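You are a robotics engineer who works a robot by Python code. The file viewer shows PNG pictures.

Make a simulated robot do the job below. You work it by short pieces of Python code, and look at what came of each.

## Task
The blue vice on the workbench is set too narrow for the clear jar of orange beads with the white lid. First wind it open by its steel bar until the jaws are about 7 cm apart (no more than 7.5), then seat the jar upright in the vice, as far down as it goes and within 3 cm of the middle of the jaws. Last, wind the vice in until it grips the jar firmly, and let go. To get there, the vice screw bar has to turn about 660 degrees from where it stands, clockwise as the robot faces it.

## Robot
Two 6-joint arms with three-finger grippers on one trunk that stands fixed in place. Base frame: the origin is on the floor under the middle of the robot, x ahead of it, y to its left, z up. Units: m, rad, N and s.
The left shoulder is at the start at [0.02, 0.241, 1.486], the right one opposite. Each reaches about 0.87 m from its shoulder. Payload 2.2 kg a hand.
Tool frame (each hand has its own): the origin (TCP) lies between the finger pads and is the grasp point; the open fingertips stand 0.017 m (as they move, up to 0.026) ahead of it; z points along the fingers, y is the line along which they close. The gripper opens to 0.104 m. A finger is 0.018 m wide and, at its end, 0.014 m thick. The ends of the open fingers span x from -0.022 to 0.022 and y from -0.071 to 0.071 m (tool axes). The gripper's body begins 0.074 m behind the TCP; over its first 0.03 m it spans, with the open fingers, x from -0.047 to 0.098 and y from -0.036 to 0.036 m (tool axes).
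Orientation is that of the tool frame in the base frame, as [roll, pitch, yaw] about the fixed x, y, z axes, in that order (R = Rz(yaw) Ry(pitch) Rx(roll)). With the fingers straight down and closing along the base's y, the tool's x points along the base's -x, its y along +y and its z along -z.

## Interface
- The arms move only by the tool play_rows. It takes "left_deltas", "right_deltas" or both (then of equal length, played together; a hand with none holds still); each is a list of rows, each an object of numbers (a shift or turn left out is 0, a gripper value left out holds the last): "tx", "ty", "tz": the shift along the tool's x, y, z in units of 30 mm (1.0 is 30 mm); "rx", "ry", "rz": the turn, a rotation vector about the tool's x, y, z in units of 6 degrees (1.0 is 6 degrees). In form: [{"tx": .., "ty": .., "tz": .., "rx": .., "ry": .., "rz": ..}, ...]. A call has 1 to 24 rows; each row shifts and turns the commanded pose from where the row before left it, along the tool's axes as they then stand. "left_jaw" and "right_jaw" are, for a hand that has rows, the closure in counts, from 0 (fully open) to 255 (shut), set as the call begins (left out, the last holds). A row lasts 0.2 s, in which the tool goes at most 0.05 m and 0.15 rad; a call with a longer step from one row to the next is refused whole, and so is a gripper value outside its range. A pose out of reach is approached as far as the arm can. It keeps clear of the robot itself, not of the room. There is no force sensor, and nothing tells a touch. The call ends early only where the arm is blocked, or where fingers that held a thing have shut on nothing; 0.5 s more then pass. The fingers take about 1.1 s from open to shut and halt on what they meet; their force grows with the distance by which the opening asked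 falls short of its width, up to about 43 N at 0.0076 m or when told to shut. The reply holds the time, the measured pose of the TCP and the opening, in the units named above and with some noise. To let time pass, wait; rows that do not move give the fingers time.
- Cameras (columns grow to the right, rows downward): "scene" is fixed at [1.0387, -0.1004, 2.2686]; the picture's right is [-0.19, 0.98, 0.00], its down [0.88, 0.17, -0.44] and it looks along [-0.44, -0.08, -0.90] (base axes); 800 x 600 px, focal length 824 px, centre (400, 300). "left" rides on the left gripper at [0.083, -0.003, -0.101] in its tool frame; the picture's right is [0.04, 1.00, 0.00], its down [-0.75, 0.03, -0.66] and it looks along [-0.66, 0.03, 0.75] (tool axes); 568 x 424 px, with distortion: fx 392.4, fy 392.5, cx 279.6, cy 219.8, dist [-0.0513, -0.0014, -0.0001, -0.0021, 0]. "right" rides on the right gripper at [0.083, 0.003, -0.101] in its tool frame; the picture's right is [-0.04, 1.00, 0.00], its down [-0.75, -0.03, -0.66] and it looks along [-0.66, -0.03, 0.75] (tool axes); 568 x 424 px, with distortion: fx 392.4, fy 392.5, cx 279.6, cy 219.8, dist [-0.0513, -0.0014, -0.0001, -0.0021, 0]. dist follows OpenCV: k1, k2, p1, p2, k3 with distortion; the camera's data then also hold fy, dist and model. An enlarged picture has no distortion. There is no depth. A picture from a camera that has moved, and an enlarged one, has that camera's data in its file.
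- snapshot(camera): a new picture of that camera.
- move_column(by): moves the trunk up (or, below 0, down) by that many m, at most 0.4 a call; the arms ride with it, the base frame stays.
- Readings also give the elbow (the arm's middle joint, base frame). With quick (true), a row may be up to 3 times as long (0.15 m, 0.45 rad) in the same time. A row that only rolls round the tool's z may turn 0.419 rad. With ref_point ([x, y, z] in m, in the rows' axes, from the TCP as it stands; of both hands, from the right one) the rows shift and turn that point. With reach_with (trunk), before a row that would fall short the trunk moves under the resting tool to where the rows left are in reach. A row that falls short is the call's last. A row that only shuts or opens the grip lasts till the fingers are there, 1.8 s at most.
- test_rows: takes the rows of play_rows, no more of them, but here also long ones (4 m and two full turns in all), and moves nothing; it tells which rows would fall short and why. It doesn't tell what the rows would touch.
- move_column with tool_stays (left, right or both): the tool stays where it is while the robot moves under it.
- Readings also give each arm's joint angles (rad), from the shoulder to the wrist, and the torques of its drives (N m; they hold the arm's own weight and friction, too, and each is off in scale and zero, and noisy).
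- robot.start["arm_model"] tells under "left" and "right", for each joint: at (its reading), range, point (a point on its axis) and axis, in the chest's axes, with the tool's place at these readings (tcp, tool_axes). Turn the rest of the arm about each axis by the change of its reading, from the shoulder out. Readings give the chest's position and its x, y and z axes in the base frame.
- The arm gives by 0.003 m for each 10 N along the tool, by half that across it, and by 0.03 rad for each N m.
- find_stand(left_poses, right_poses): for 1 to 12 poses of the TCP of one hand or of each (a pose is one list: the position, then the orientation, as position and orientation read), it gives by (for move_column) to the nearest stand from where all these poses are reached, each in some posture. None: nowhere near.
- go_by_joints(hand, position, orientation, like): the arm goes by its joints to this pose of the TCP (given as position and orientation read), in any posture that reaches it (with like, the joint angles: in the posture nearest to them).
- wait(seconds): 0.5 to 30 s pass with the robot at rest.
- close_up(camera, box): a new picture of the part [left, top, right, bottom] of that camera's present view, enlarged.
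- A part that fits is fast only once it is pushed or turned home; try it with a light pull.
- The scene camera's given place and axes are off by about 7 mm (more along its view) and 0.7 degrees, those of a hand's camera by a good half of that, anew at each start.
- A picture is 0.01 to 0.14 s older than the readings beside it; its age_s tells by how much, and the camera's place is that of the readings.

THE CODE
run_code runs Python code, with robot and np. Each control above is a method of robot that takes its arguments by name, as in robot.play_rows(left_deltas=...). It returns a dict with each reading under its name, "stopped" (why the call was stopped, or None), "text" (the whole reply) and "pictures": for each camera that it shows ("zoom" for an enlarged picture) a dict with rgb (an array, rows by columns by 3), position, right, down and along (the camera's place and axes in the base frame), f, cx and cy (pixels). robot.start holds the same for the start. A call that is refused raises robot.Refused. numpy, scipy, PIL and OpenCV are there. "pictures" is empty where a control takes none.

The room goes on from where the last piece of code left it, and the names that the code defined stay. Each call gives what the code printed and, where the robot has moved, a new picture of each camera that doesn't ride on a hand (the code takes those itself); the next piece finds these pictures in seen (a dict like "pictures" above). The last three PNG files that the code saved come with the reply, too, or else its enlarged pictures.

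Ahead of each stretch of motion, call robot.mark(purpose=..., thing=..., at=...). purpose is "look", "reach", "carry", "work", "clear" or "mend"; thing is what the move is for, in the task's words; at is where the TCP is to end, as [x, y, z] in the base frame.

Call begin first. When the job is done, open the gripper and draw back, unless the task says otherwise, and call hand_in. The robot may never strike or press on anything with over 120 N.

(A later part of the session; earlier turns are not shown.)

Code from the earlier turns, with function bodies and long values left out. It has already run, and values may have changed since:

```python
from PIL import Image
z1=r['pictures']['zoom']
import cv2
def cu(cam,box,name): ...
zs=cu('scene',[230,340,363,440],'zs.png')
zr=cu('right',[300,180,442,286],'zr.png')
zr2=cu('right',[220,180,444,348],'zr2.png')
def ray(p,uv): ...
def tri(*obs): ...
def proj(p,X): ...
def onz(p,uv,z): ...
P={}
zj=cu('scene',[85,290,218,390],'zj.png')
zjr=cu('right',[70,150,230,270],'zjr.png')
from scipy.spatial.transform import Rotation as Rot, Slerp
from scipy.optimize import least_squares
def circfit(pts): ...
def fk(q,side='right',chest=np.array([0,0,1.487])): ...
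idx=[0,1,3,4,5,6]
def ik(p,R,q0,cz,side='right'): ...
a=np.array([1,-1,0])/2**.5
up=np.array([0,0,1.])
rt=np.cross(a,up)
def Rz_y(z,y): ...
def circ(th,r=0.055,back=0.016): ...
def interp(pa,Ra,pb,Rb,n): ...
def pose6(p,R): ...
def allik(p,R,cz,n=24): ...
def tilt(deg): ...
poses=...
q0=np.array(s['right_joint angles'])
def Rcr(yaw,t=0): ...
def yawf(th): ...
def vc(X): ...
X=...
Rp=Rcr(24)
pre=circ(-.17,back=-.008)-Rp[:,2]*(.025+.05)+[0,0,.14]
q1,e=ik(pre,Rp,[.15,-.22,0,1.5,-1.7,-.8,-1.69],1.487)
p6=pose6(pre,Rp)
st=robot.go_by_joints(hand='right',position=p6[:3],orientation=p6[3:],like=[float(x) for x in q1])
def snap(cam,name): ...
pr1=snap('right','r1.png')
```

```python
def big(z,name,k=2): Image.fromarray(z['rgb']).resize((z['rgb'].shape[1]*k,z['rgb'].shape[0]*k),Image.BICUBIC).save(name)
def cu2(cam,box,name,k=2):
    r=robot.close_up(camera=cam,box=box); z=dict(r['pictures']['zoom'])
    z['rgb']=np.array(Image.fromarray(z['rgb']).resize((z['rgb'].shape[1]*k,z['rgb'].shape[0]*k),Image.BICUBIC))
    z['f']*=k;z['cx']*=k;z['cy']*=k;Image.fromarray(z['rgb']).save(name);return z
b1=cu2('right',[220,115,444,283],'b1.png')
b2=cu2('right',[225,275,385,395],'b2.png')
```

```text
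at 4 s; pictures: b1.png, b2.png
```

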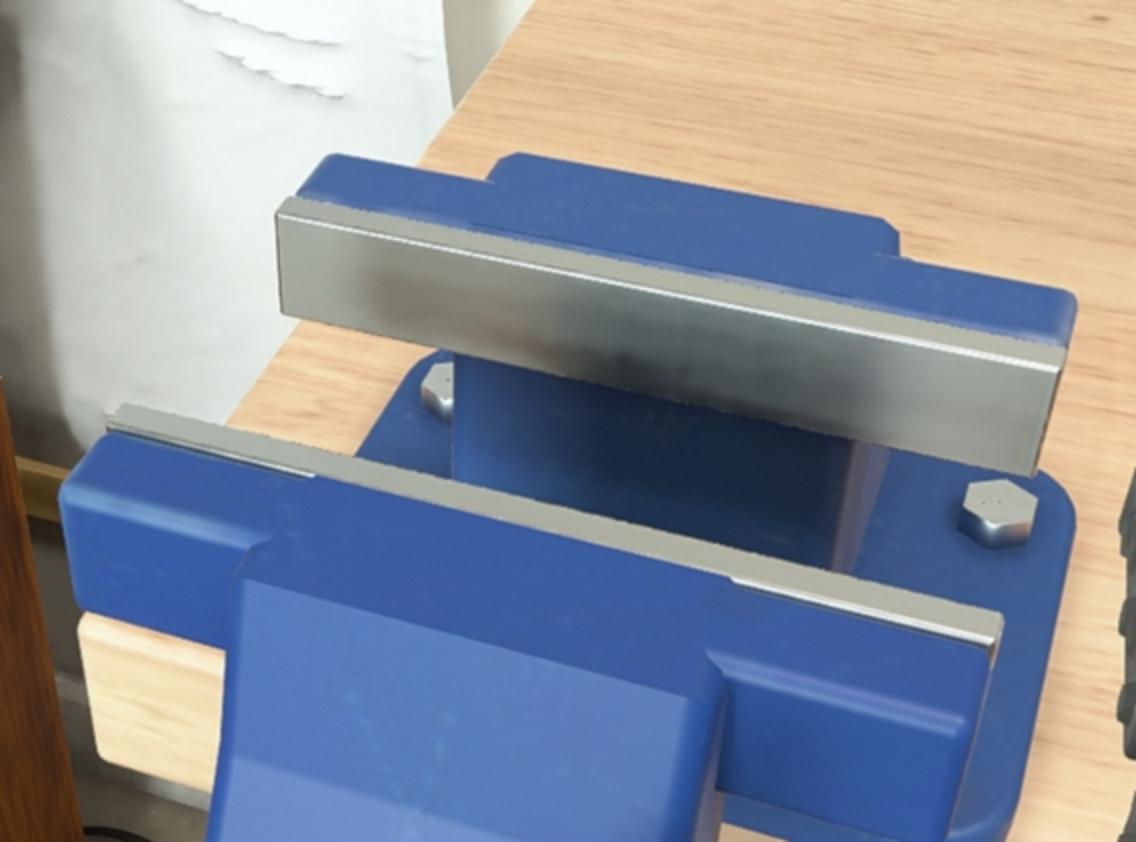

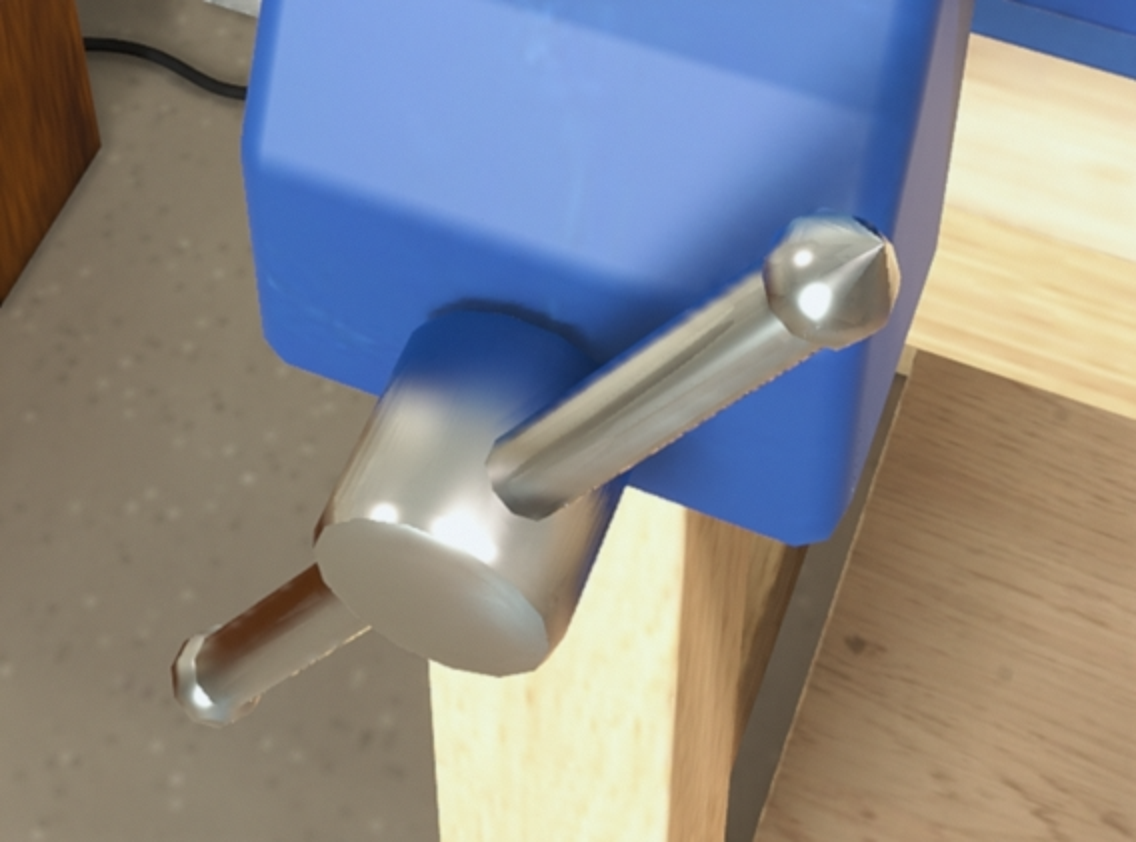

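```python
OBS=[]
def add(n,cam,p,uv,sg=1.5): OBS.append((n,cam,p,np.array(uv,float),sg))
for n,p,uv in [('ballA',zs,(452,106)),('ballB',zs,(626,469)),('m1',z1,(388.5,97)),('m2',z1,(522.5,305)),('f1',z1,(287,157)),('f2',z1,(419,370)),('bolt',z1,(183,308)),('lid',zj,(352,240))]: add(n,'s',p,uv,1.5*p['f']/2472)
for n,p,uv in [('ballA',zr,(394,219)),('ballB',zr,(434,69)),('m1',zr2,(276,208)),('m2',zr2,(463,336)),('f1',zr2,(181,274)),('f2',zr2,(367,386)),('bolt',zr2,(73,210)),('lid',zjr,(254,295)),('hub',zr,(447,115))]: add(n,'r',p,uv,1.5)
for n,p,uv in [('ballA',b2,(832,282)),('ballB',b2,(219,676)),('m1',b1,(1003,615)),('m2',b1,(123,403)),('f1',b1,(1062,370)),('f2',b1,(275,214)),('bolt',b1,(1001,501)),('hub',b2,(432,597))]: add(n,'r',p,uv,3)
def corr(p,e):
    B=np.c_[p['right'],p['down'],p['along']];B2=B@Rot.from_rotvec(e[3:]).as_matrix()
    o=dict(p);o['position']=np.array(p['position'])+B@e[:3];o['right'],o['down'],o['along']=B2.T;return o
def BA(extra=None,verbose=True):
    global E,X
    names=sorted({o[0] for o in OBS})
    x0=np.r_[np.zeros(12),np.concatenate([tri(*[(o[2],o[3]) for o in OBS if o[0]==n])[0] for n in names])]
    def f(x):
        e={'s':x[:6],'r':x[6:12]};Xs={n:x[12+3*i:15+3*i] for i,n in enumerate(names)}
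        r=[x[:3]/[.005,.005,.008],x[3:6]/.008,x[6:9]/.003,x[9:12]/.0045]
        for n,c,p,uv,sg in OBS: r.append((proj(corr(p,e[c]),Xs[n])-uv)/sg)
        if extra: r.append(extra(e,Xs))
        return np.concatenate(r)
    r=least_squares(f,x0);x=r.x;C=np.sqrt(np.diag(np.linalg.inv(r.jac.T@r.jac)))
    E={'s':x[:6],'r':x[6:12]};X={n:x[12+3*i:15+3*i] for i,n in enumerate(names)}
    if verbose:
        print('rms',np.sqrt(np.mean(r.fun[12:]**2)),'max',np.abs(r.fun[12:]).max(),E)
        for i,n in enumerate(names):print(n,X[n],C[12+3*i:15+3*i])
BA()
print('gap',np.linalg.norm(X['m1']-X['f1']),np.linalg.norm(X['m2']-X['f2']),'len',np.linalg.norm(X['f1']-X['f2']),X['f2']-X['f1'],X['m2']-X['m1'],'H',(X['ballA']+X['ballB'])/2,np.linalg.norm(X['ballA']-X['ballB']))
def rows_from(p,R,path):
    rows=[]
    for p2,R2 in path:
        t=R.T@(p2-p)/.03;w=Rot.from_matrix(R.T@R2).as_rotvec()/np.radians(6)
        rows.append(dict(zip(('tx','ty','tz','rx','ry','rz'),map(float,np.r_[t,w]))));p,R=p2,R2
    return rows
for y0,y1 in[(14,9),(12,9),(10,10),(9,9),(7,7)]:
    path=[]
    for th in np.radians(np.arange(0,361,20)):
        R=Rcr(y0-y1*np.sin(th));path.append((circ(th,r=.058,back=-.008)-R[:,2]*.025+[0,0,.14],R))
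    print(y0,y1,robot.test_rows(right_deltas=rows_from(pre,Rp,path))['text'])
```

```text
rms 0.43033887472229576 max 1.066413477952911 {'s': array([ 0.0027, -0.0013, -0.0045,  0.0004,  0.0061, -0.0051]), 'r': array([-0.0004, -0.0013,  0.001 , -0.0072,  0.0026, -0.0004])}
ballA [ 0.5515 -0.3418  0.9978] [0.0024 0.0005 0.0026]
ballB [ 0.6045 -0.2888  0.8672] [0.0027 0.0007 0.0033]
bolt [ 0.6909 -0.523   0.9086] [0.003  0.0012 0.0029]
f1 [ 0.6242 -0.4608  1.0116] [0.0026 0.0009 0.0025]
f2 [ 0.7251 -0.3605  1.0107] [0.003  0.0007 0.0025]
hub [ 0.5699 -0.3076  0.9334] [0.0026 0.0006 0.003 ]
lid [ 0.5503 -0.6274  0.9861] [0.0027 0.0016 0.0029]
m1 [ 0.58   -0.417   1.0114] [0.0025 0.0008 0.0025]
m2 [ 0.6806 -0.3164  1.0109] [0.0029 0.0007 0.0025]
gap 0.06221569225736905 0.06257843253094515 len 0.1422318965083434 [ 0.1008  0.1003 -0.0009] [ 0.1006  0.1006 -0.0006] H [ 0.578  -0.3153  0.9325] 0.15052909038524603
14 9 every row is in reach
12 9 every row is in reach
10 10 every row is in reach
9 9 every row is in reach
7 7 right hand would fall short: row 1, 14, 15, 16, 17, 18, 19 (row 1: the arm would meet the robot's body; short by 0.006 m and 0.035 rad; the last pose is in reach with the trunk moved by 0.05 m; with reach_with the robot looks for a place from which the rows are in reach)
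at 4 s; pictures: scene
```

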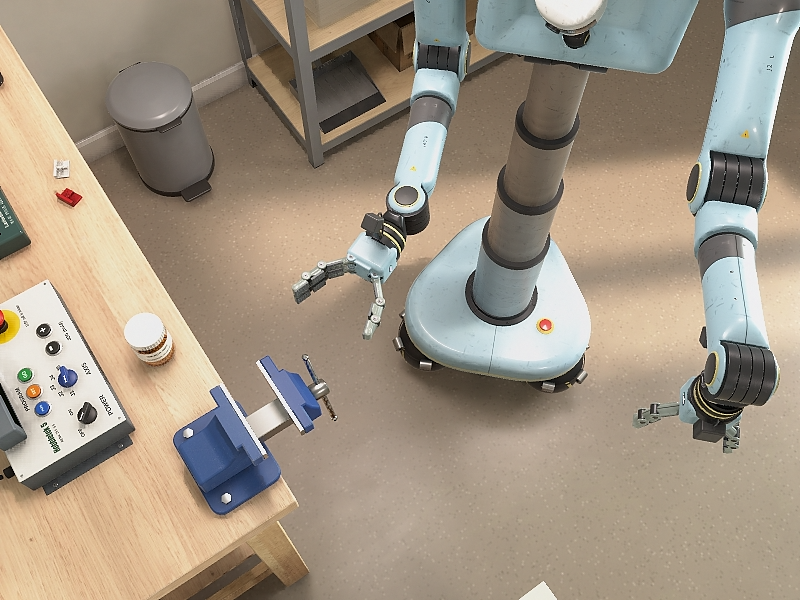

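```python
st=robot.move_column(by=-0.14);print(st['text'])
pr2=snap('right','r2.png')
```

```text
time_s: 5.8
left_position: [0.6139, 0.2407, 0.9975]
left_orientation: [3.141, -0.001, 3.141]
left_width: 0.1042
left_joint angles: [0.867, 0.0, 0.0, 1.018, -0.002, -1.873, 0.0]
left_joint torques: [20.32, 0.33, -0.28, 6.3, -0.06, 0.01, 0.05]
left_elbow: [0.3009, 0.2397, 1.1465]
right_position: [0.5203, -0.2902, 0.9865]
right_orientation: [-0.911, -1.569, -2.598]
right_width: 0.104
right_joint angles: [-0.129, -0.087, 0.0, 1.754, -1.55, -0.354, -1.684]
right_joint torques: [7.51, 0.03, -0.69, 10.61, -0.59, 0.08, -0.11]
right_elbow: [0.0055, -0.2116, 1.0044]
trunk travel left (down, up): [-0.538, 0.204]
chest position: [0.0037, 0.0003, 1.3468]
chest axes: [[0.9999, 0.0, -0.012], [0.0, 1.0, 0.0], [0.012, 0.0, 0.9999]]
at 6 s; pictures: scene, r2.png
```

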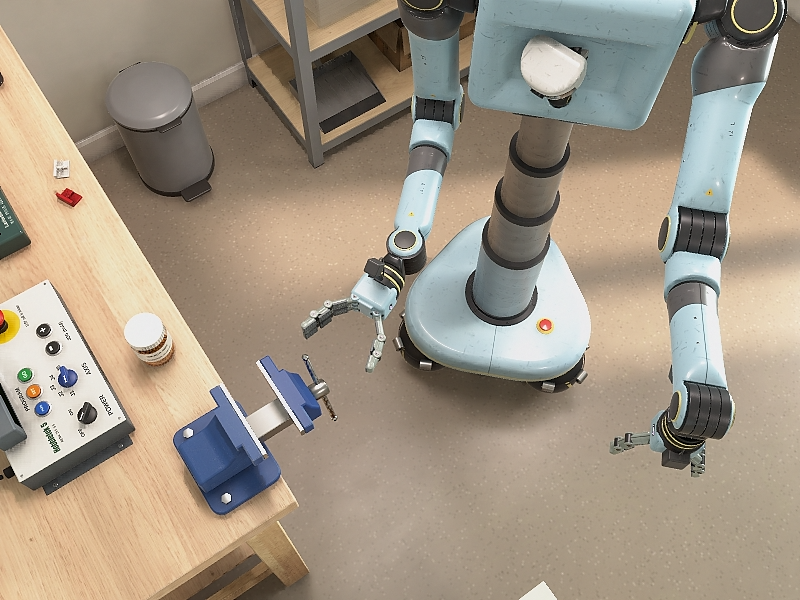

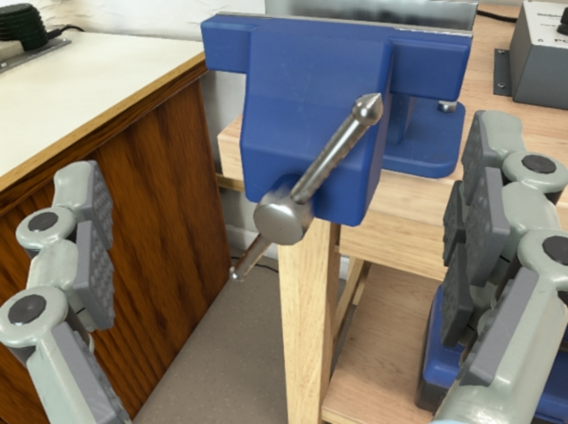

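```python
c1=cu2('right',[160,80,448,296],'c1.png')
c2=cu2('right',[195,0,483,216],'c2.png')
zg2=cu('scene',[280,300,413,400],'zg2.png')
for n in ('ballA','ballB','hub'):print(n,proj(corr(c1,E['r']),X[n]))
for n in ('m1','m2'):print(n,proj(corr(c2,E['r']),X[n]))
```

```text
ballA [827.8646 123.8386]
ballB [320.335  751.9757]
hub [476.4556 566.0811]
m1 [1099.9185  129.3636]
m2 [116.3446  61.7748]
at 6 s; pictures: c1.png, c2.png, zg2.png
```

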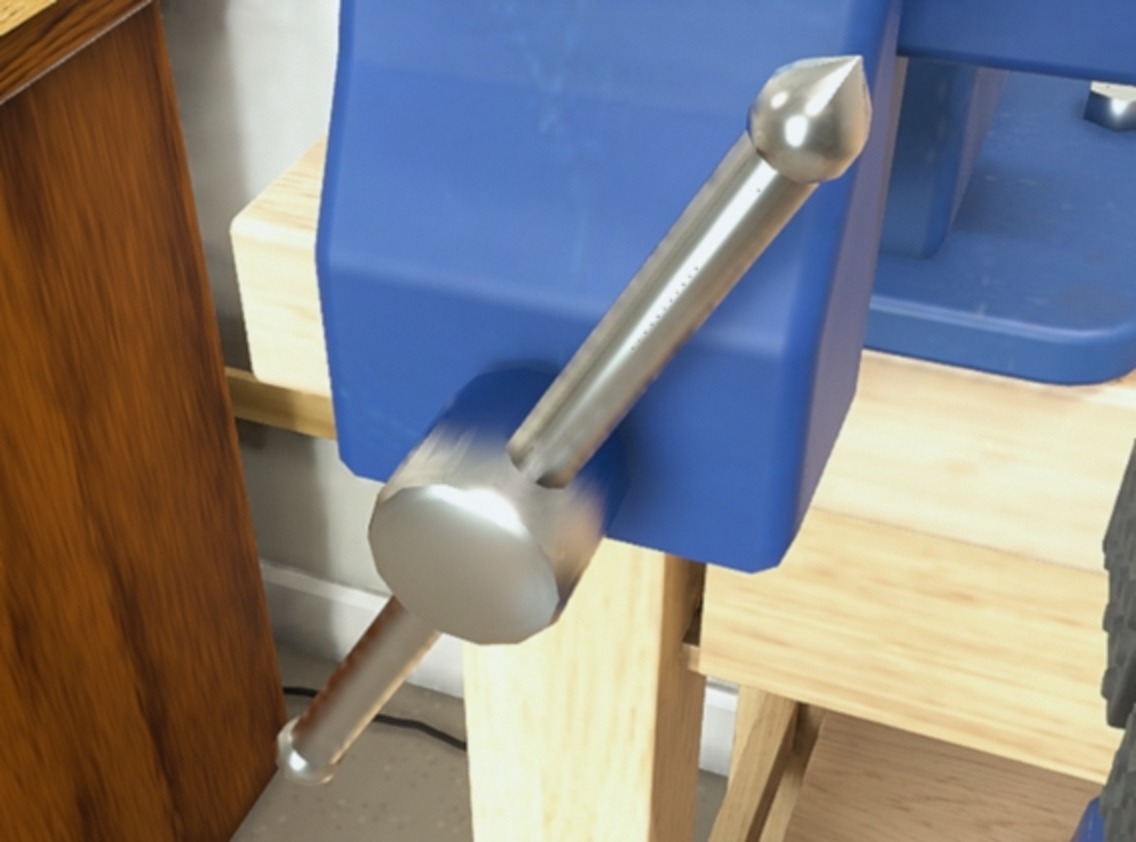

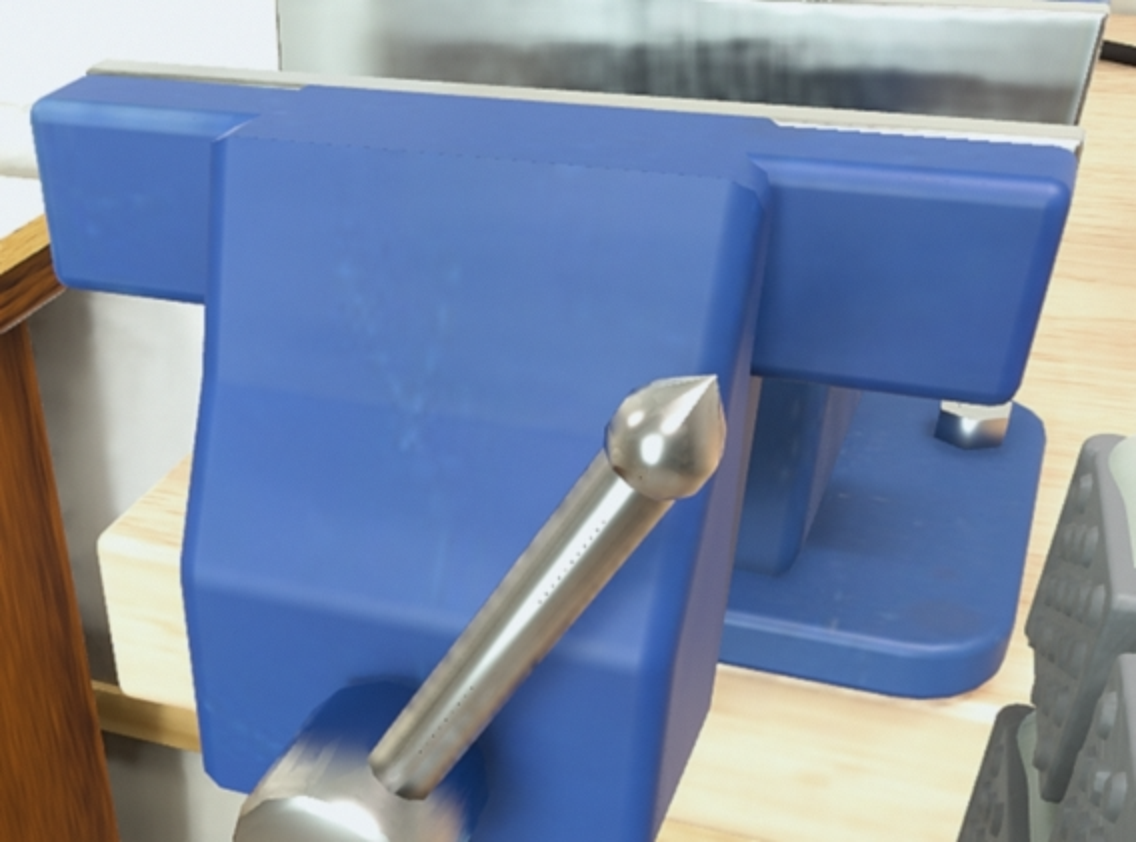

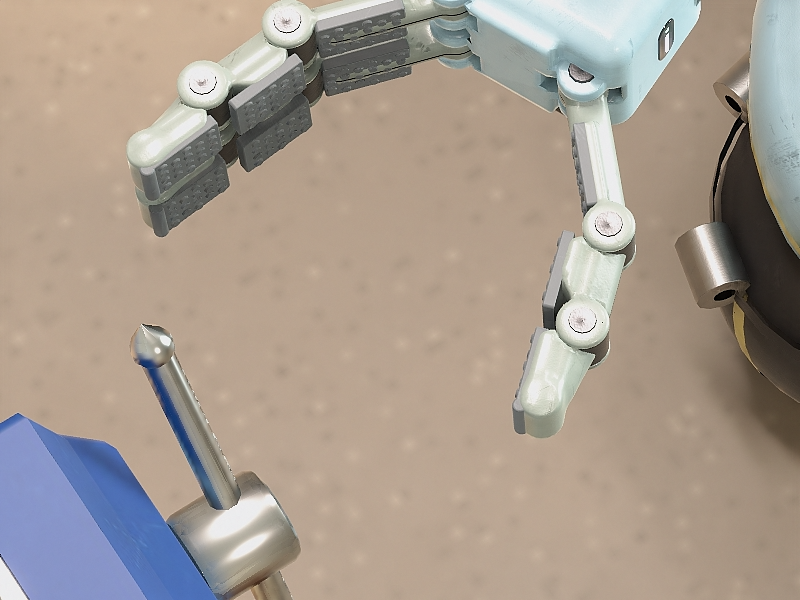

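```python
for n,p,uv in [('ballA',c1,(810,121)),('ballB',c1,(309,749)),('hub',c1,(463,564)),('m1',c2,(1084,128)),('m2',c2,(102,61))]: add(n,'r',p,uv,3)
def cur(st): return np.array(st['right_position']),Rot.from_euler('xyz',st['right_orientation']).as_matrix()
pT,RT=cur(st)
FO=[('s',zg2,pT+RT@[0.009,-0.052,0.017],(513,401),5),('s',zg2,pT+RT@[0.022,0.052,0.017],(161,195),5),('s',zg2,pT+RT@[-0.022,0.052,0.017],(168,234),5),
    ('r',pr2,pT+RT@[0.009,-0.052,0.017],(96,162),3),('r',pr2,pT+RT@[-0.009,-0.052,0.017],(112,203),3),('r',pr2,pT+RT@[0.022,0.052,0.017],(477,111),3)]
BA()
for c,p,x,uv,sg in FO: print(proj(corr(p,E[c]),x),proj(p,x),uv)
def extra(e,Xs): return np.r_[np.concatenate([(proj(corr(p,e[c]),x)-uv)/sg for c,p,x,uv,sg in FO]),(Xs['m1'][2]-Xs['m2'][2])/.0003,(Xs['f1'][2]-Xs['f2'][2])/.0003,(Xs['f1'][2]-Xs['m1'][2])/.0003]
BA(extra)
for c,p,x,uv,sg in FO: print(proj(corr(p,E[c]),x),uv)
print('gap',np.linalg.norm(X['m1']-X['f1']),np.linalg.norm(X['m2']-X['f2']),'len',np.linalg.norm(X['f1']-X['f2']),X['f2']-X['f1'],X['m2']-X['m1'],'H',(X['ballA']+X['ballB'])/2,np.linalg.norm(X['ballA']-X['ballB']))
for z in (pr2,c1,c2,pr1,b1,b2):print(z['position'],z['along'])
```

```text
rms 0.5856236683088866 max 1.47541990243883 {'s': array([-0.0011, -0.0028, -0.0027, -0.0012,  0.0089, -0.0018]), 'r': array([ 0.0014, -0.0021,  0.0012, -0.0072, -0.0002,  0.011 ])}
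ballA [ 0.5516 -0.3419  0.9985] [0.0021 0.0005 0.0021]
ballB [ 0.6054 -0.2884  0.8685] [0.0022 0.0006 0.0025]
bolt [ 0.6901 -0.5234  0.9077] [0.0024 0.0009 0.0024]
f1 [ 0.6234 -0.4613  1.0112] [0.0022 0.0007 0.0022]
f2 [ 0.7249 -0.3619  1.0112] [0.0022 0.0006 0.0022]
hub [ 0.5704 -0.3074  0.9346] [0.0021 0.0006 0.0023]
lid [ 0.5487 -0.6273  0.9841] [0.0024 0.001  0.0025]
m1 [ 0.5798 -0.4172  1.0112] [0.0021 0.0006 0.0021]
m2 [ 0.6809 -0.3174  1.0118] [0.0022 0.0005 0.0021]
[483.1719 419.0722] [523.3861 416.2409] (513, 401)
[168.0331 218.0436] [207.7321 215.3822] (161, 195)
[182.1612 280.2088] [222.1049 277.8611] (168, 234)
[126.2323 169.7502] [132.063  165.3965] (96, 162)
[140.6247 209.3232] [145.3928 205.2122] (112, 203)
[434.5536 121.8759] [437.9558 121.0708] (477, 111)
rms 1.6435265027622903 max 6.435659939045498 {'s': array([-0.004 , -0.0011,  0.0019, -0.0081,  0.0084, -0.0045]), 'r': array([ 0.0011, -0.0019,  0.0164, -0.0098, -0.0022,  0.0091])}
ballA [ 0.5612 -0.3441  0.989 ] [0.0006 0.0003 0.0006]
ballB [ 0.6149 -0.2909  0.8592] [0.0008 0.0004 0.0011]
bolt [ 0.6999 -0.5248  0.8982] [0.001  0.0007 0.0012]
f1 [ 0.6329 -0.4628  1.0017] [0.0008 0.0005 0.0006]
f2 [ 0.7335 -0.3636  1.0018] [0.0009 0.0005 0.0006]
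hub [ 0.58   -0.3099  0.9252] [0.0008 0.0004 0.001 ]
lid [ 0.5587 -0.6284  0.975 ] [0.0012 0.0008 0.0013]
m1 [ 0.5894 -0.4187  1.0016] [0.0007 0.0004 0.0006]
m2 [ 0.6898 -0.3195  1.0018] [0.0008 0.0004 0.0006]
[494.1427 379.9089] (513, 401)
[178.4681 177.5379] (161, 195)
[192.2725 240.0429] (168, 234)
[109.1954 161.8682] (96, 162)
[126.6797 206.493 ] (112, 203)
[457.693  107.4539] (477, 111)
gap 0.06190198925396472 0.062084466481941276 len 0.14126904465379675 [0.1006 0.0992 0.    ] [0.1004 0.0993 0.0001] H [ 0.5881 -0.3175  0.9241] 0.15017447831004452
[ 0.4268 -0.2573  1.0688] [ 0.7144 -0.2462 -0.655 ]
[ 0.4268 -0.2573  1.0688] [ 0.7144 -0.2462 -0.655 ]
[ 0.4268 -0.2573  1.0688] [ 0.7144 -0.2462 -0.655 ]
[ 0.426  -0.2587  1.208 ] [ 0.714  -0.2466 -0.6553]
[ 0.426  -0.2587  1.208 ] [ 0.714  -0.2466 -0.6553]
[ 0.426  -0.2587  1.208 ] [ 0.714  -0.2466 -0.6553]
at 6 s; pictures: none, as the robot has not moved
```

```python
w=0.0605
FO=[('s',zg2,pT+RT@[0.009,-w,0.017],(513,401),10),('s',zg2,pT+RT@[0.022,w,0.017],(161,195),10),
    ('r',pr2,pT+RT@[0.009,-w,0.017],(96,162),8),('r',pr2,pT+RT@[-0.009,-w,0.017],(112,203),8),('r',pr2,pT+RT@[0.022,w,0.017],(477,111),8)]
BA(extra)
for c,p,x,uv,sg in FO: print(proj(corr(p,E[c]),x),uv)
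for u1,u2 in [((513,401),(96,162)),((161,195),(477,111))]:
    x,e=tri((corr(zg2,E['s']),u1),(corr(pr2,E['r']),u2));print('tip in tool',RT.T@(x-pT),e)
H=(X['ballA']+X['ballB'])/2;print(H)
```

```text
rms 0.6408772062245227 max 1.5362960731238444 {'s': array([-0.0013, -0.0013, -0.002 , -0.0038,  0.0081, -0.0018]), 'r': array([ 0.001 , -0.0014,  0.0066, -0.0066, -0.0008,  0.0098])}
ballA [ 0.5554 -0.3427  0.9944] [0.0011 0.0004 0.0012]
ballB [ 0.6094 -0.2892  0.864 ] [0.0013 0.0004 0.0015]
bolt [ 0.6944 -0.5244  0.9035] [0.0015 0.0008 0.0016]
f1 [ 0.6274 -0.4621  1.0074] [0.0012 0.0005 0.0011]
f2 [ 0.7288 -0.3625  1.0073] [0.0013 0.0005 0.0012]
hub [ 0.5742 -0.3082  0.9304] [0.0012 0.0004 0.0014]
lid [ 0.5529 -0.6282  0.9803] [0.0016 0.0009 0.0017]
m1 [ 0.5836 -0.4179  1.0074] [0.0012 0.0005 0.0011]
m2 [ 0.685  -0.318   1.0075] [0.0012 0.0004 0.0011]
[513.5199 416.363 ] (513, 401)
[147.2221 185.4279] (161, 195)
[ 96.9462 166.9539] (96, 162)
[114.0998 208.0701] (112, 203)
[470.0989 114.8655] (477, 111)
tip in tool [ 0.0125 -0.0587  0.0144] [0.0001, 0.0001]
tip in tool [0.0228 0.0586 0.0164] [0.0033, 0.0033]
[ 0.5824 -0.3159  0.9292]
at 6 s; pictures: none, as the robot has not moved
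```

```python
H=np.array([0.5805,-0.3155,0.9313])
cmd=[pre+[0,0,-.14],Rp]
LOG=[]
def play(path,jaw=None,**kw):
    global st,cmd
    rows=rows_from(cmd[0],cmd[1],path)
    if jaw is not None: kw['right_jaw']=jaw
    st=robot.play_rows(right_deltas=rows,**kw)
    cmd=[path[-1][0].copy(),path[-1][1].copy()]
    p,R=cur(st);LOG.append((list(cmd),st))
    print('t',st['time_s'],'stopped',st['stopped'],'pos',p,'err mm(a,rt,up)',np.round(1e3*np.array([(p-cmd[0])@v for v in(a,rt,up)]),1),'rot err(tool)',Rot.from_matrix(cmd[1].T@R).as_rotvec(),'w',st['right_width'])
    print('  q',st['right_joint angles'],'tau',st['right_joint torques'],'chest',st['chest position'])
    return st
def test(path): print(robot.test_rows(right_deltas=rows_from(cmd[0],cmd[1],path))['text'])
TIP=.025
def crank(thd,depth,r=.055,out=0.,dy=0):
    th=np.radians(thd);R=Rcr(11.5-9*np.sin(th)+dy)
    return (H+r*(np.cos(th)*up+np.sin(th)*rt)+a*(depth-out)-R[:,2]*TIP,R)
tg=crank(-10,-.014,dy=2)
sl=Slerp([0,1],Rot.from_matrix([cmd[1],tg[1]]))
path=[(cmd[0]+(tg[0]-cmd[0])*t,sl(u).as_matrix()) for t,u in zip([.04,.1,.2,.35,.55,.8,1],[.1,.25,.4,.55,.7,.88,1])]
for p,R in path: print(((p+R@[0,.071,.02])-H)@a,((p+R@[0,.071,.02])-H)@rt)
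test(path)
robot.mark(purpose='reach',thing='steel bar of the vice',at=[float(x) for x in crank(-10,.009)[0]])
play(path,255)
pr3=snap('right','r3.png')
zg3=cu('scene',[270,325,403,425],'zg3.png')
```

```text
-0.013022836725696919 0.08074027510136865
-0.013058408468093087 0.08016063132624177
-0.012237707335884324 0.07845151588885167
-0.010339763905666998 0.07533800355254651
-0.0073638089191851675 0.07081954587706703
-0.0036017798899341423 0.06507853357790983
-0.00037685663682712555 0.060309281268267866
right hand would fall short: row 7 (row 7: the arm would meet the robot's body; short by 0.007 m and 0.017 rad; the last pose is in reach with the trunk moved by 0.05 m; with reach_with the robot looks for a place from which the rows are in reach)
t 7.5 stopped None pos [ 0.5494 -0.2872  0.9858] err mm(a,rt,up) [-3.9  5.   0.3] rot err(tool) [0.0179 0.0028 0.    ] w 0.0
  q [-0.012, -0.157, 0.0, 1.621, -1.686, -0.497, -1.621] tau [8.64, -1.73, -0.47, 10.74, -0.61, 0.08, -0.09] chest [0.0038, 0.0003, 1.3467]
at 8 s; pictures: scene, r3.png, zg3.png
```

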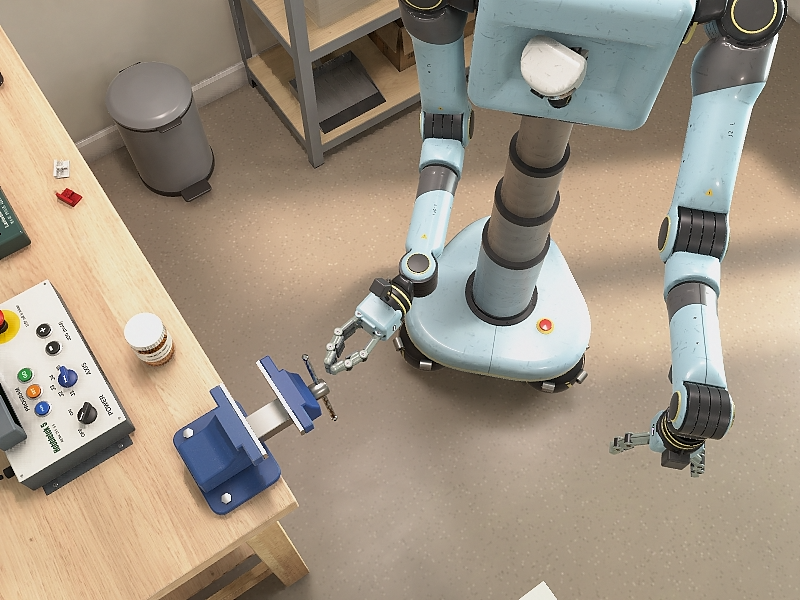

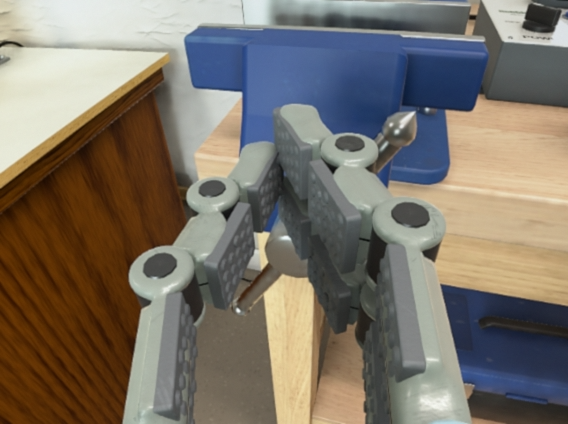

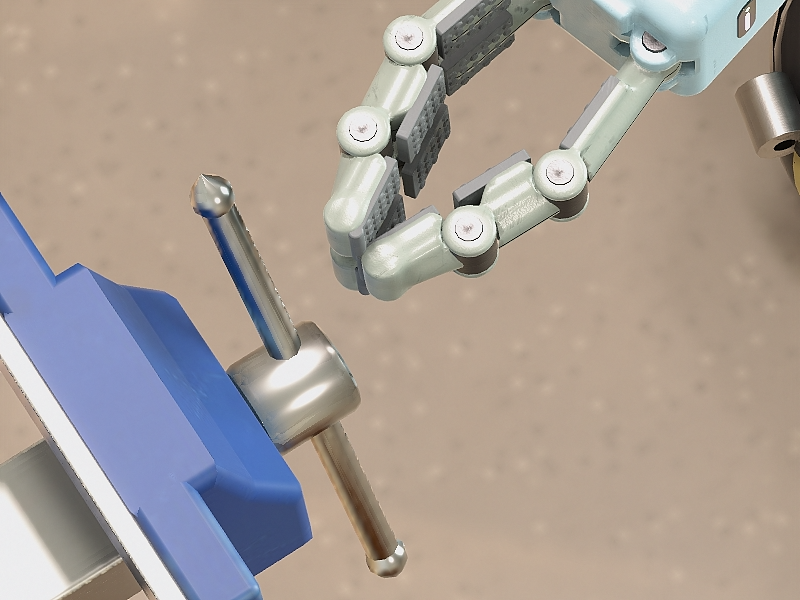

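```python
d1=cu2('right',[170,80,430,275],'d1.png')
pT3,RT3=cur(st)
for nm,u1,u2 in [('pin single',(469,229),(212,188)),('pin two',(362,129),(350,143)),('pin2 single',(560,172),(158,264)),('pin2 two',(409,38),(410,214)),('two tip',(350,237),(277,107))]:
    x,e=tri((corr(zg3,E['s']),u1),(corr(pr3,E['r']),u2));print(nm,RT3.T@(x-pT3),e)
for n in ('ballA','ballB','m1','m2'):print(n,proj(corr(pr3,E['r']),X[n]),proj(corr(d1,E['r']),X[n]))
for uv in [(362,262),(365,285),(385,301),(405,290),(440,272)]:
    x=onz(corr(zg3,E['s']),uv,pT3[2]);print(uv,RT3.T@(x-pT3),(x-(X['ballA']+X['ballB'])/2)@a)
```

```text
pin single [ 0.0118 -0.0168 -0.0048] [0.0001, 0.0001]
pin two [ 0.0244  0.0216 -0.0048] [0.0001, 0.0001]
pin2 single [ 0.0123 -0.0254 -0.0338] [0.0004, 0.0004]
pin2 two [ 0.0243  0.0299 -0.0337] [0.0001, 0.0001]
two tip [0.0234 0.0028 0.0209] [0.0005, 0.0005]
ballA [399.6955 126.2942] [993.5599 203.1599]
ballB [241.8344 304.9214] [316.0058 968.0365]
m1 [483.9418  33.931 ] [1375.4057 -210.3561]
m2 [201.6962  22.3295] [ 141.4833 -248.116 ]
(362, 262) [-0.0001  0.0032  0.0184] -0.025060814121924655
(365, 285) [-0.0001 -0.002   0.023 ] -0.022107192307087062
(385, 301) [-0.0001 -0.0094  0.023 ] -0.024160440735227377
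(405, 290) [-0.     -0.0115  0.017 ] -0.030483470038938767
(440, 272) [-0.     -0.0154  0.0068] -0.04138156523438509
at 8 s; pictures: d1.png
```

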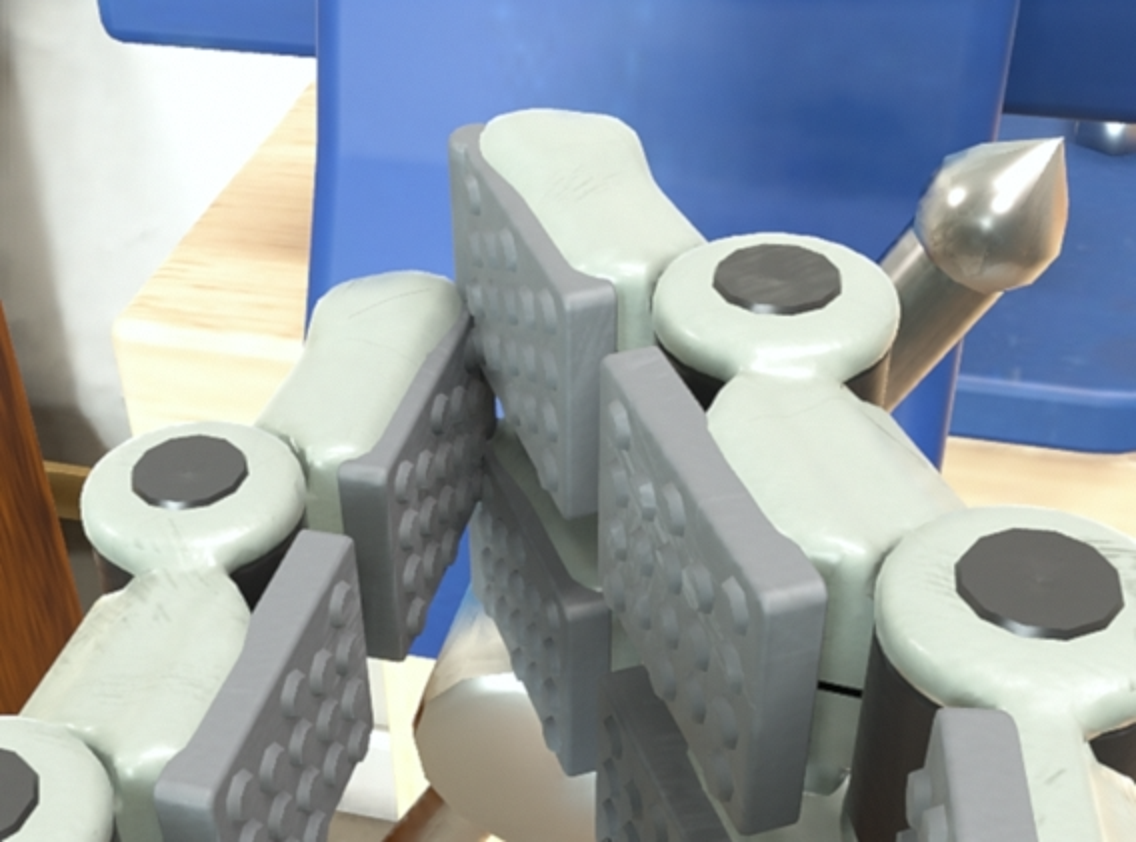

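```python
Hb=(X['ballA']+X['ballB'])/2
print('face depth',(onz(corr(zg3,E['s']),(255,412.5),Hb[2])-Hb)@a, 'bar mid',(onz(corr(zg3,E['s']),(303,386),Hb[2])-Hb)@a)
d=(X['f2']-X['f1']+X['m2']-X['m1']);print('jaw dir deg',np.degrees(np.arctan2(d[1],d[0])))
print(robot.test_rows(right_deltas=[{'tx':0.0}])['text'])
print(robot.test_rows(right_deltas=[{'ty':-0.3}])['text'])
print(robot.test_rows(right_deltas=[{'ty':-0.6}])['text'])
H=np.array([0.5832,-0.3148,0.9287]);TIP=.0235
def crank(thd,depth=.009,out=0.,dy=0,rv=.052,rh=.059):
    th=np.radians(thd);R=Rcr(13.5-9*np.sin(th)+2.5*np.cos(th)+dy)
    return (H+rv*np.cos(th)*up+rh*np.sin(th)*rt+a*(depth-out)-R[:,2]*TIP,R)
q=np.array(st['right_joint angles'])
for t in range(-15,346,30):
    q,e=ik(*crank(t,out=.008),q,1.347);print(t,q[idx].round(2),round(e,4))
```

```text
face depth 0.016176077939256638 bar mid 0.0005887250040598296
jaw dir deg 44.527334667735296
every row is in reach
right hand would fall short: row 1 (row 1: the arm would meet the robot's body; short by 0.009 m and 0.0 rad; the last pose is in reach with the trunk moved by 0.05 m; with reach_with the robot looks for a place from which the rows are in reach)
right hand would fall short: row 1 (row 1: the arm would meet the robot's body; short by 0.018 m and 0.0 rad; the last pose is in reach with the trunk moved by 0.1 m; with reach_with the robot looks for a place from which the rows are in reach)
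-15 [ 0.05 -0.11  1.52 -1.67 -0.47 -1.58] 0.0
15 [ 0.01 -0.1   1.56 -1.66 -0.55 -1.59] 0.0
45 [-0.   -0.09  1.54 -1.7  -0.63 -1.52] 0.0
75 [ 0.   -0.09  1.46 -1.78 -0.71 -1.41] 0.0
105 [ 0.03 -0.09  1.34 -1.87 -0.75 -1.28] 0.0
135 [ 0.08 -0.1   1.21 -1.97 -0.77 -1.16] 0.0
165 [ 0.13 -0.11  1.09 -2.07 -0.75 -1.06] 0.0
195 [ 0.17 -0.11  1.04 -2.15 -0.7  -1.  ] 0.0
225 [ 0.18 -0.12  1.07 -2.18 -0.61 -1.  ] 0.0
255 [ 0.17 -0.12  1.17 -2.13 -0.51 -1.08] 0.0
285 [ 0.14 -0.12  1.3  -1.98 -0.44 -1.25] 0.0
315 [ 0.1  -0.12  1.43 -1.79 -0.43 -1.45] 0.0
345 [ 0.05 -0.11  1.52 -1.67 -0.47 -1.58] 0.0
at 8 s; pictures: scene
```

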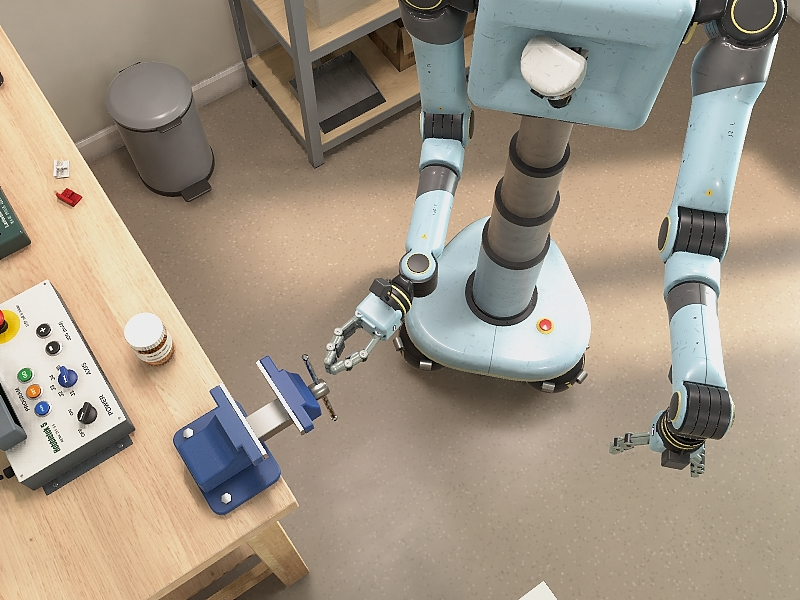

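```python
cmd=list(cur(st))
def go(path,jaw=None,**kw):
    t=robot.test_rows(right_deltas=rows_from(cmd[0],cmd[1],path))['text']
    if 'every row is in reach' not in t: raise RuntimeError(t)
    return play(path,jaw,**kw)
path=[crank(-12,-.010),crank(-15,.001),crank(-15,.007),crank(-13,.009)]
robot.mark(purpose='reach',thing='steel bar of the vice',at=[float(x) for x in path[-1][0]])
go(path)
zg4=cu('scene',[270,335,403,435],'zg4.png')
path=[crank(t) for t in(-8,-3,3,10,18,27,37,48,60)]
robot.mark(purpose='work',thing='steel bar of the vice',at=[float(x) for x in path[-1][0]])
go(path)
pr5=snap('right','r5.png')
zg5=cu('scene',[250,335,383,435],'zg5.png')
```

```text
t 8.6 stopped None pos [ 0.5781 -0.3014  0.9795] err mm(a,rt,up) [0.3 0.2 0.1] rot err(tool) [ 0.0013 -0.0014 -0.0056] w 0.0
  q [0.066, -0.094, 0.0, 1.527, -1.641, -0.476, -1.602] tau [10.38, -1.21, -0.68, 10.77, -0.55, -0.09, -0.14] chest [0.0041, 0.0005, 1.3467]
t 10.8 stopped None pos [ 0.5344 -0.3448  0.9544] err mm(a,rt,up) [ 1.   1.8 -0.3] rot err(tool) [ 0.0006 -0.      0.0018] w 0.0
  q [0.009, -0.072, 0.0, 1.515, -1.717, -0.667, -1.473] tau [8.49, -0.36, -0.51, 9.84, -0.78, -0.28, -0.09] chest [0.004, 0.0003, 1.3466]
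at 11 s; pictures: scene, zg4.png, r5.png, zg5.png
```

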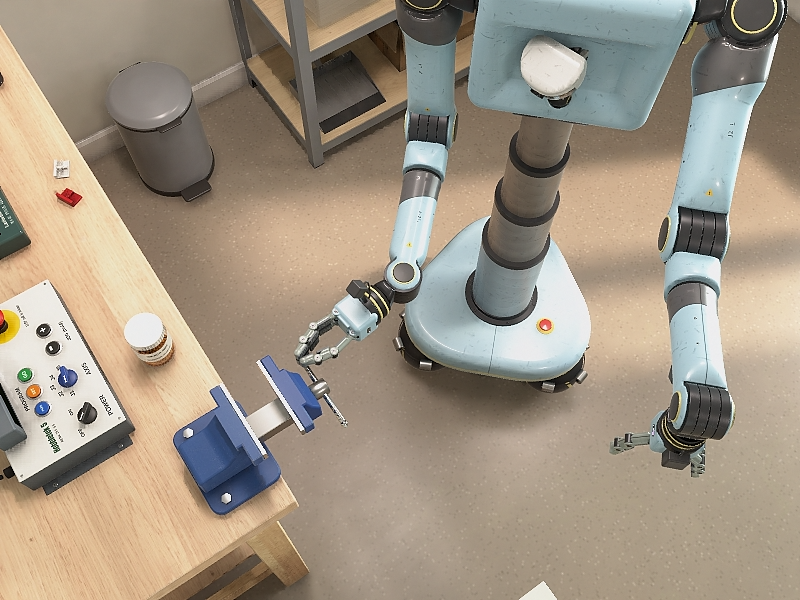

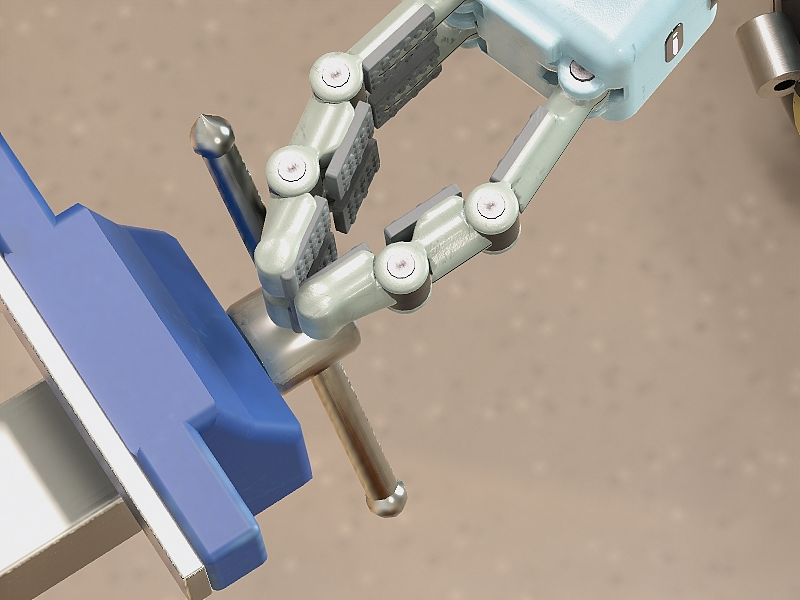

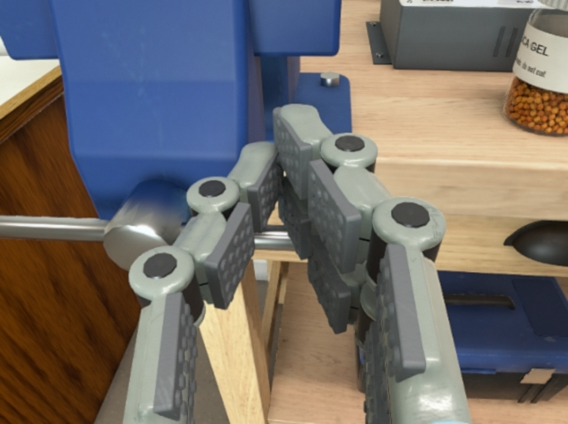

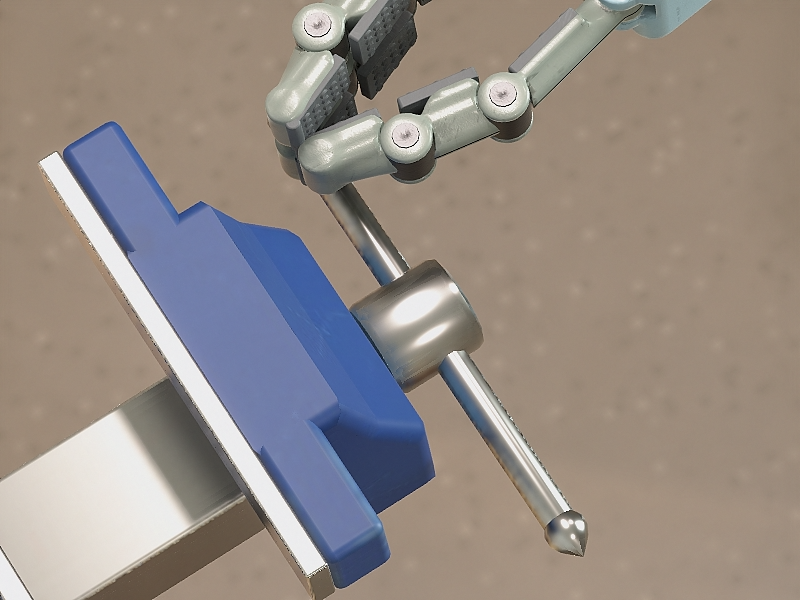

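```python
def gray(z): 
    g=cv2.cvtColor(z['rgb'],cv2.COLOR_RGB2GRAY).astype(np.float32);return g
def match(z0,z,uv,h=22,sr=60):
    u,v=uv;T=gray(z0)[v-h:v+h,u-h:u+h];G=gray(z);x0=max(0,u-h-sr);y0=max(0,v-h-sr)
    M=cv2.matchTemplate(G[y0:v+h+sr,x0:u+h+sr],T,cv2.TM_CCOEFF_NORMED);j,i=np.unravel_index(M.argmax(),M.shape)
    dx=(M[j,i-1]-M[j,i+1])/(2*(M[j,i-1]-2*M[j,i]+M[j,i+1]));dy=(M[j-1,i]-M[j+1,i])/(2*(M[j-1,i]-2*M[j,i]+M[j+1,i]))
    return np.array([x0+i+dx+h,y0+j+dy+h]),M.max()
GAP0=0.0622
def gap(name='gap.png'):
    z=cu('scene',[230,340,363,440],name);o=[]
    for uv in[(163,131),(435,545)]:
        m,c=match(zs,z,uv);d=onz(corr(z,E['s']),m,1.0074)-onz(corr(zs,E['s']),uv,1.0074);o.append((round(float(-d@a*1e3),2),round(float(d@rt*1e3),2),round(float(c),2)))
    print('jaw shift mm',o,'gap',GAP0*1e3+np.mean([x[0] for x in o]));return z
z=gap()
def barang(z,uv,out):
    o,d=ray(corr(z,E['s']),uv);c=Hb-a*out;x=o+d*((c-o)@a)/(d@a)
    ang=np.radians(np.arange(0,360,.25));pp=np.array([proj(corr(z,E['s']),c+.0752*(np.cos(t)*up+np.sin(t)*rt)) for t in ang]);e=np.linalg.norm(pp-uv,axis=1);return np.degrees(ang[e.argmin()]),e.min()
print(barang(zg5,(566,532),.0006),barang(zs,(452,106),0))
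```

```text
jaw shift mm [(0.97, 0.02, 0.98), (0.97, 0.03, 0.96)] gap 63.169999999999995
(np.float64(269.0), np.float64(0.7729373269174787)) (np.float64(30.25), np.float64(0.6463927965038334))
at 11 s; pictures: gap.png
```

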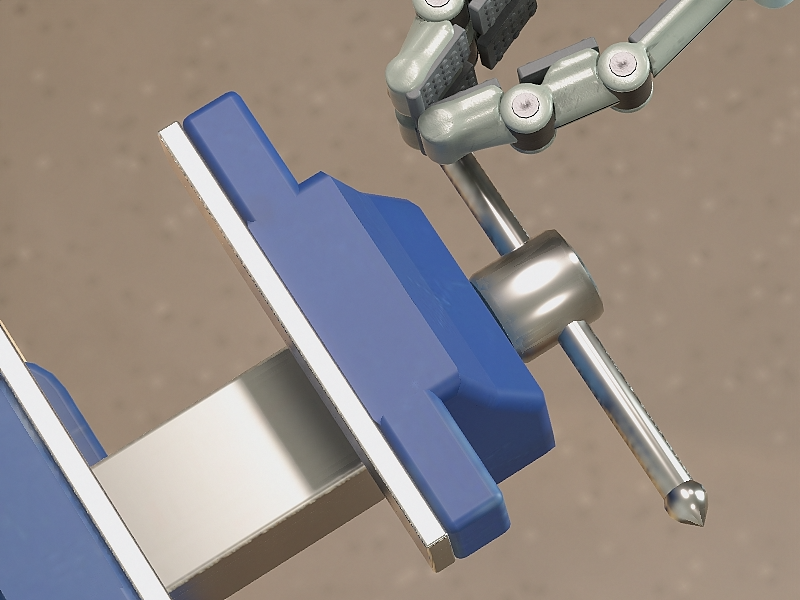

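```python
def outf(t): return (t+27-30)/360*.006
ths=[68,80]+list(np.arange(95,411,15))
path=[crank(t,out=outf(t)) for t in ths];print(len(path),ths[-1])
robot.mark(purpose='work',thing='steel bar of the vice',at=[float(x) for x in path[-1][0]])
go(path)
pr6=snap('right','r6.png')
z=gap()
```

```text
24 410
t 16.1 stopped None pos [ 0.5331 -0.3341  0.961 ] err mm(a,rt,up) [-0.7  0.5 -1.1] rot err(tool) [ 0.0025 -0.0038 -0.0001] w 0.0
  q [-0.005, -0.089, 0.0, 1.555, -1.695, -0.641, -1.522] tau [8.23, -0.14, -0.57, 10.59, -0.73, -0.24, -0.15] chest [0.004, 0.0003, 1.3466]
jaw shift mm [(6.84, -0.03, 0.97), (6.81, 0.01, 0.98)] gap 69.02499999999999
at 16 s; pictures: scene, r6.png, gap.png
```

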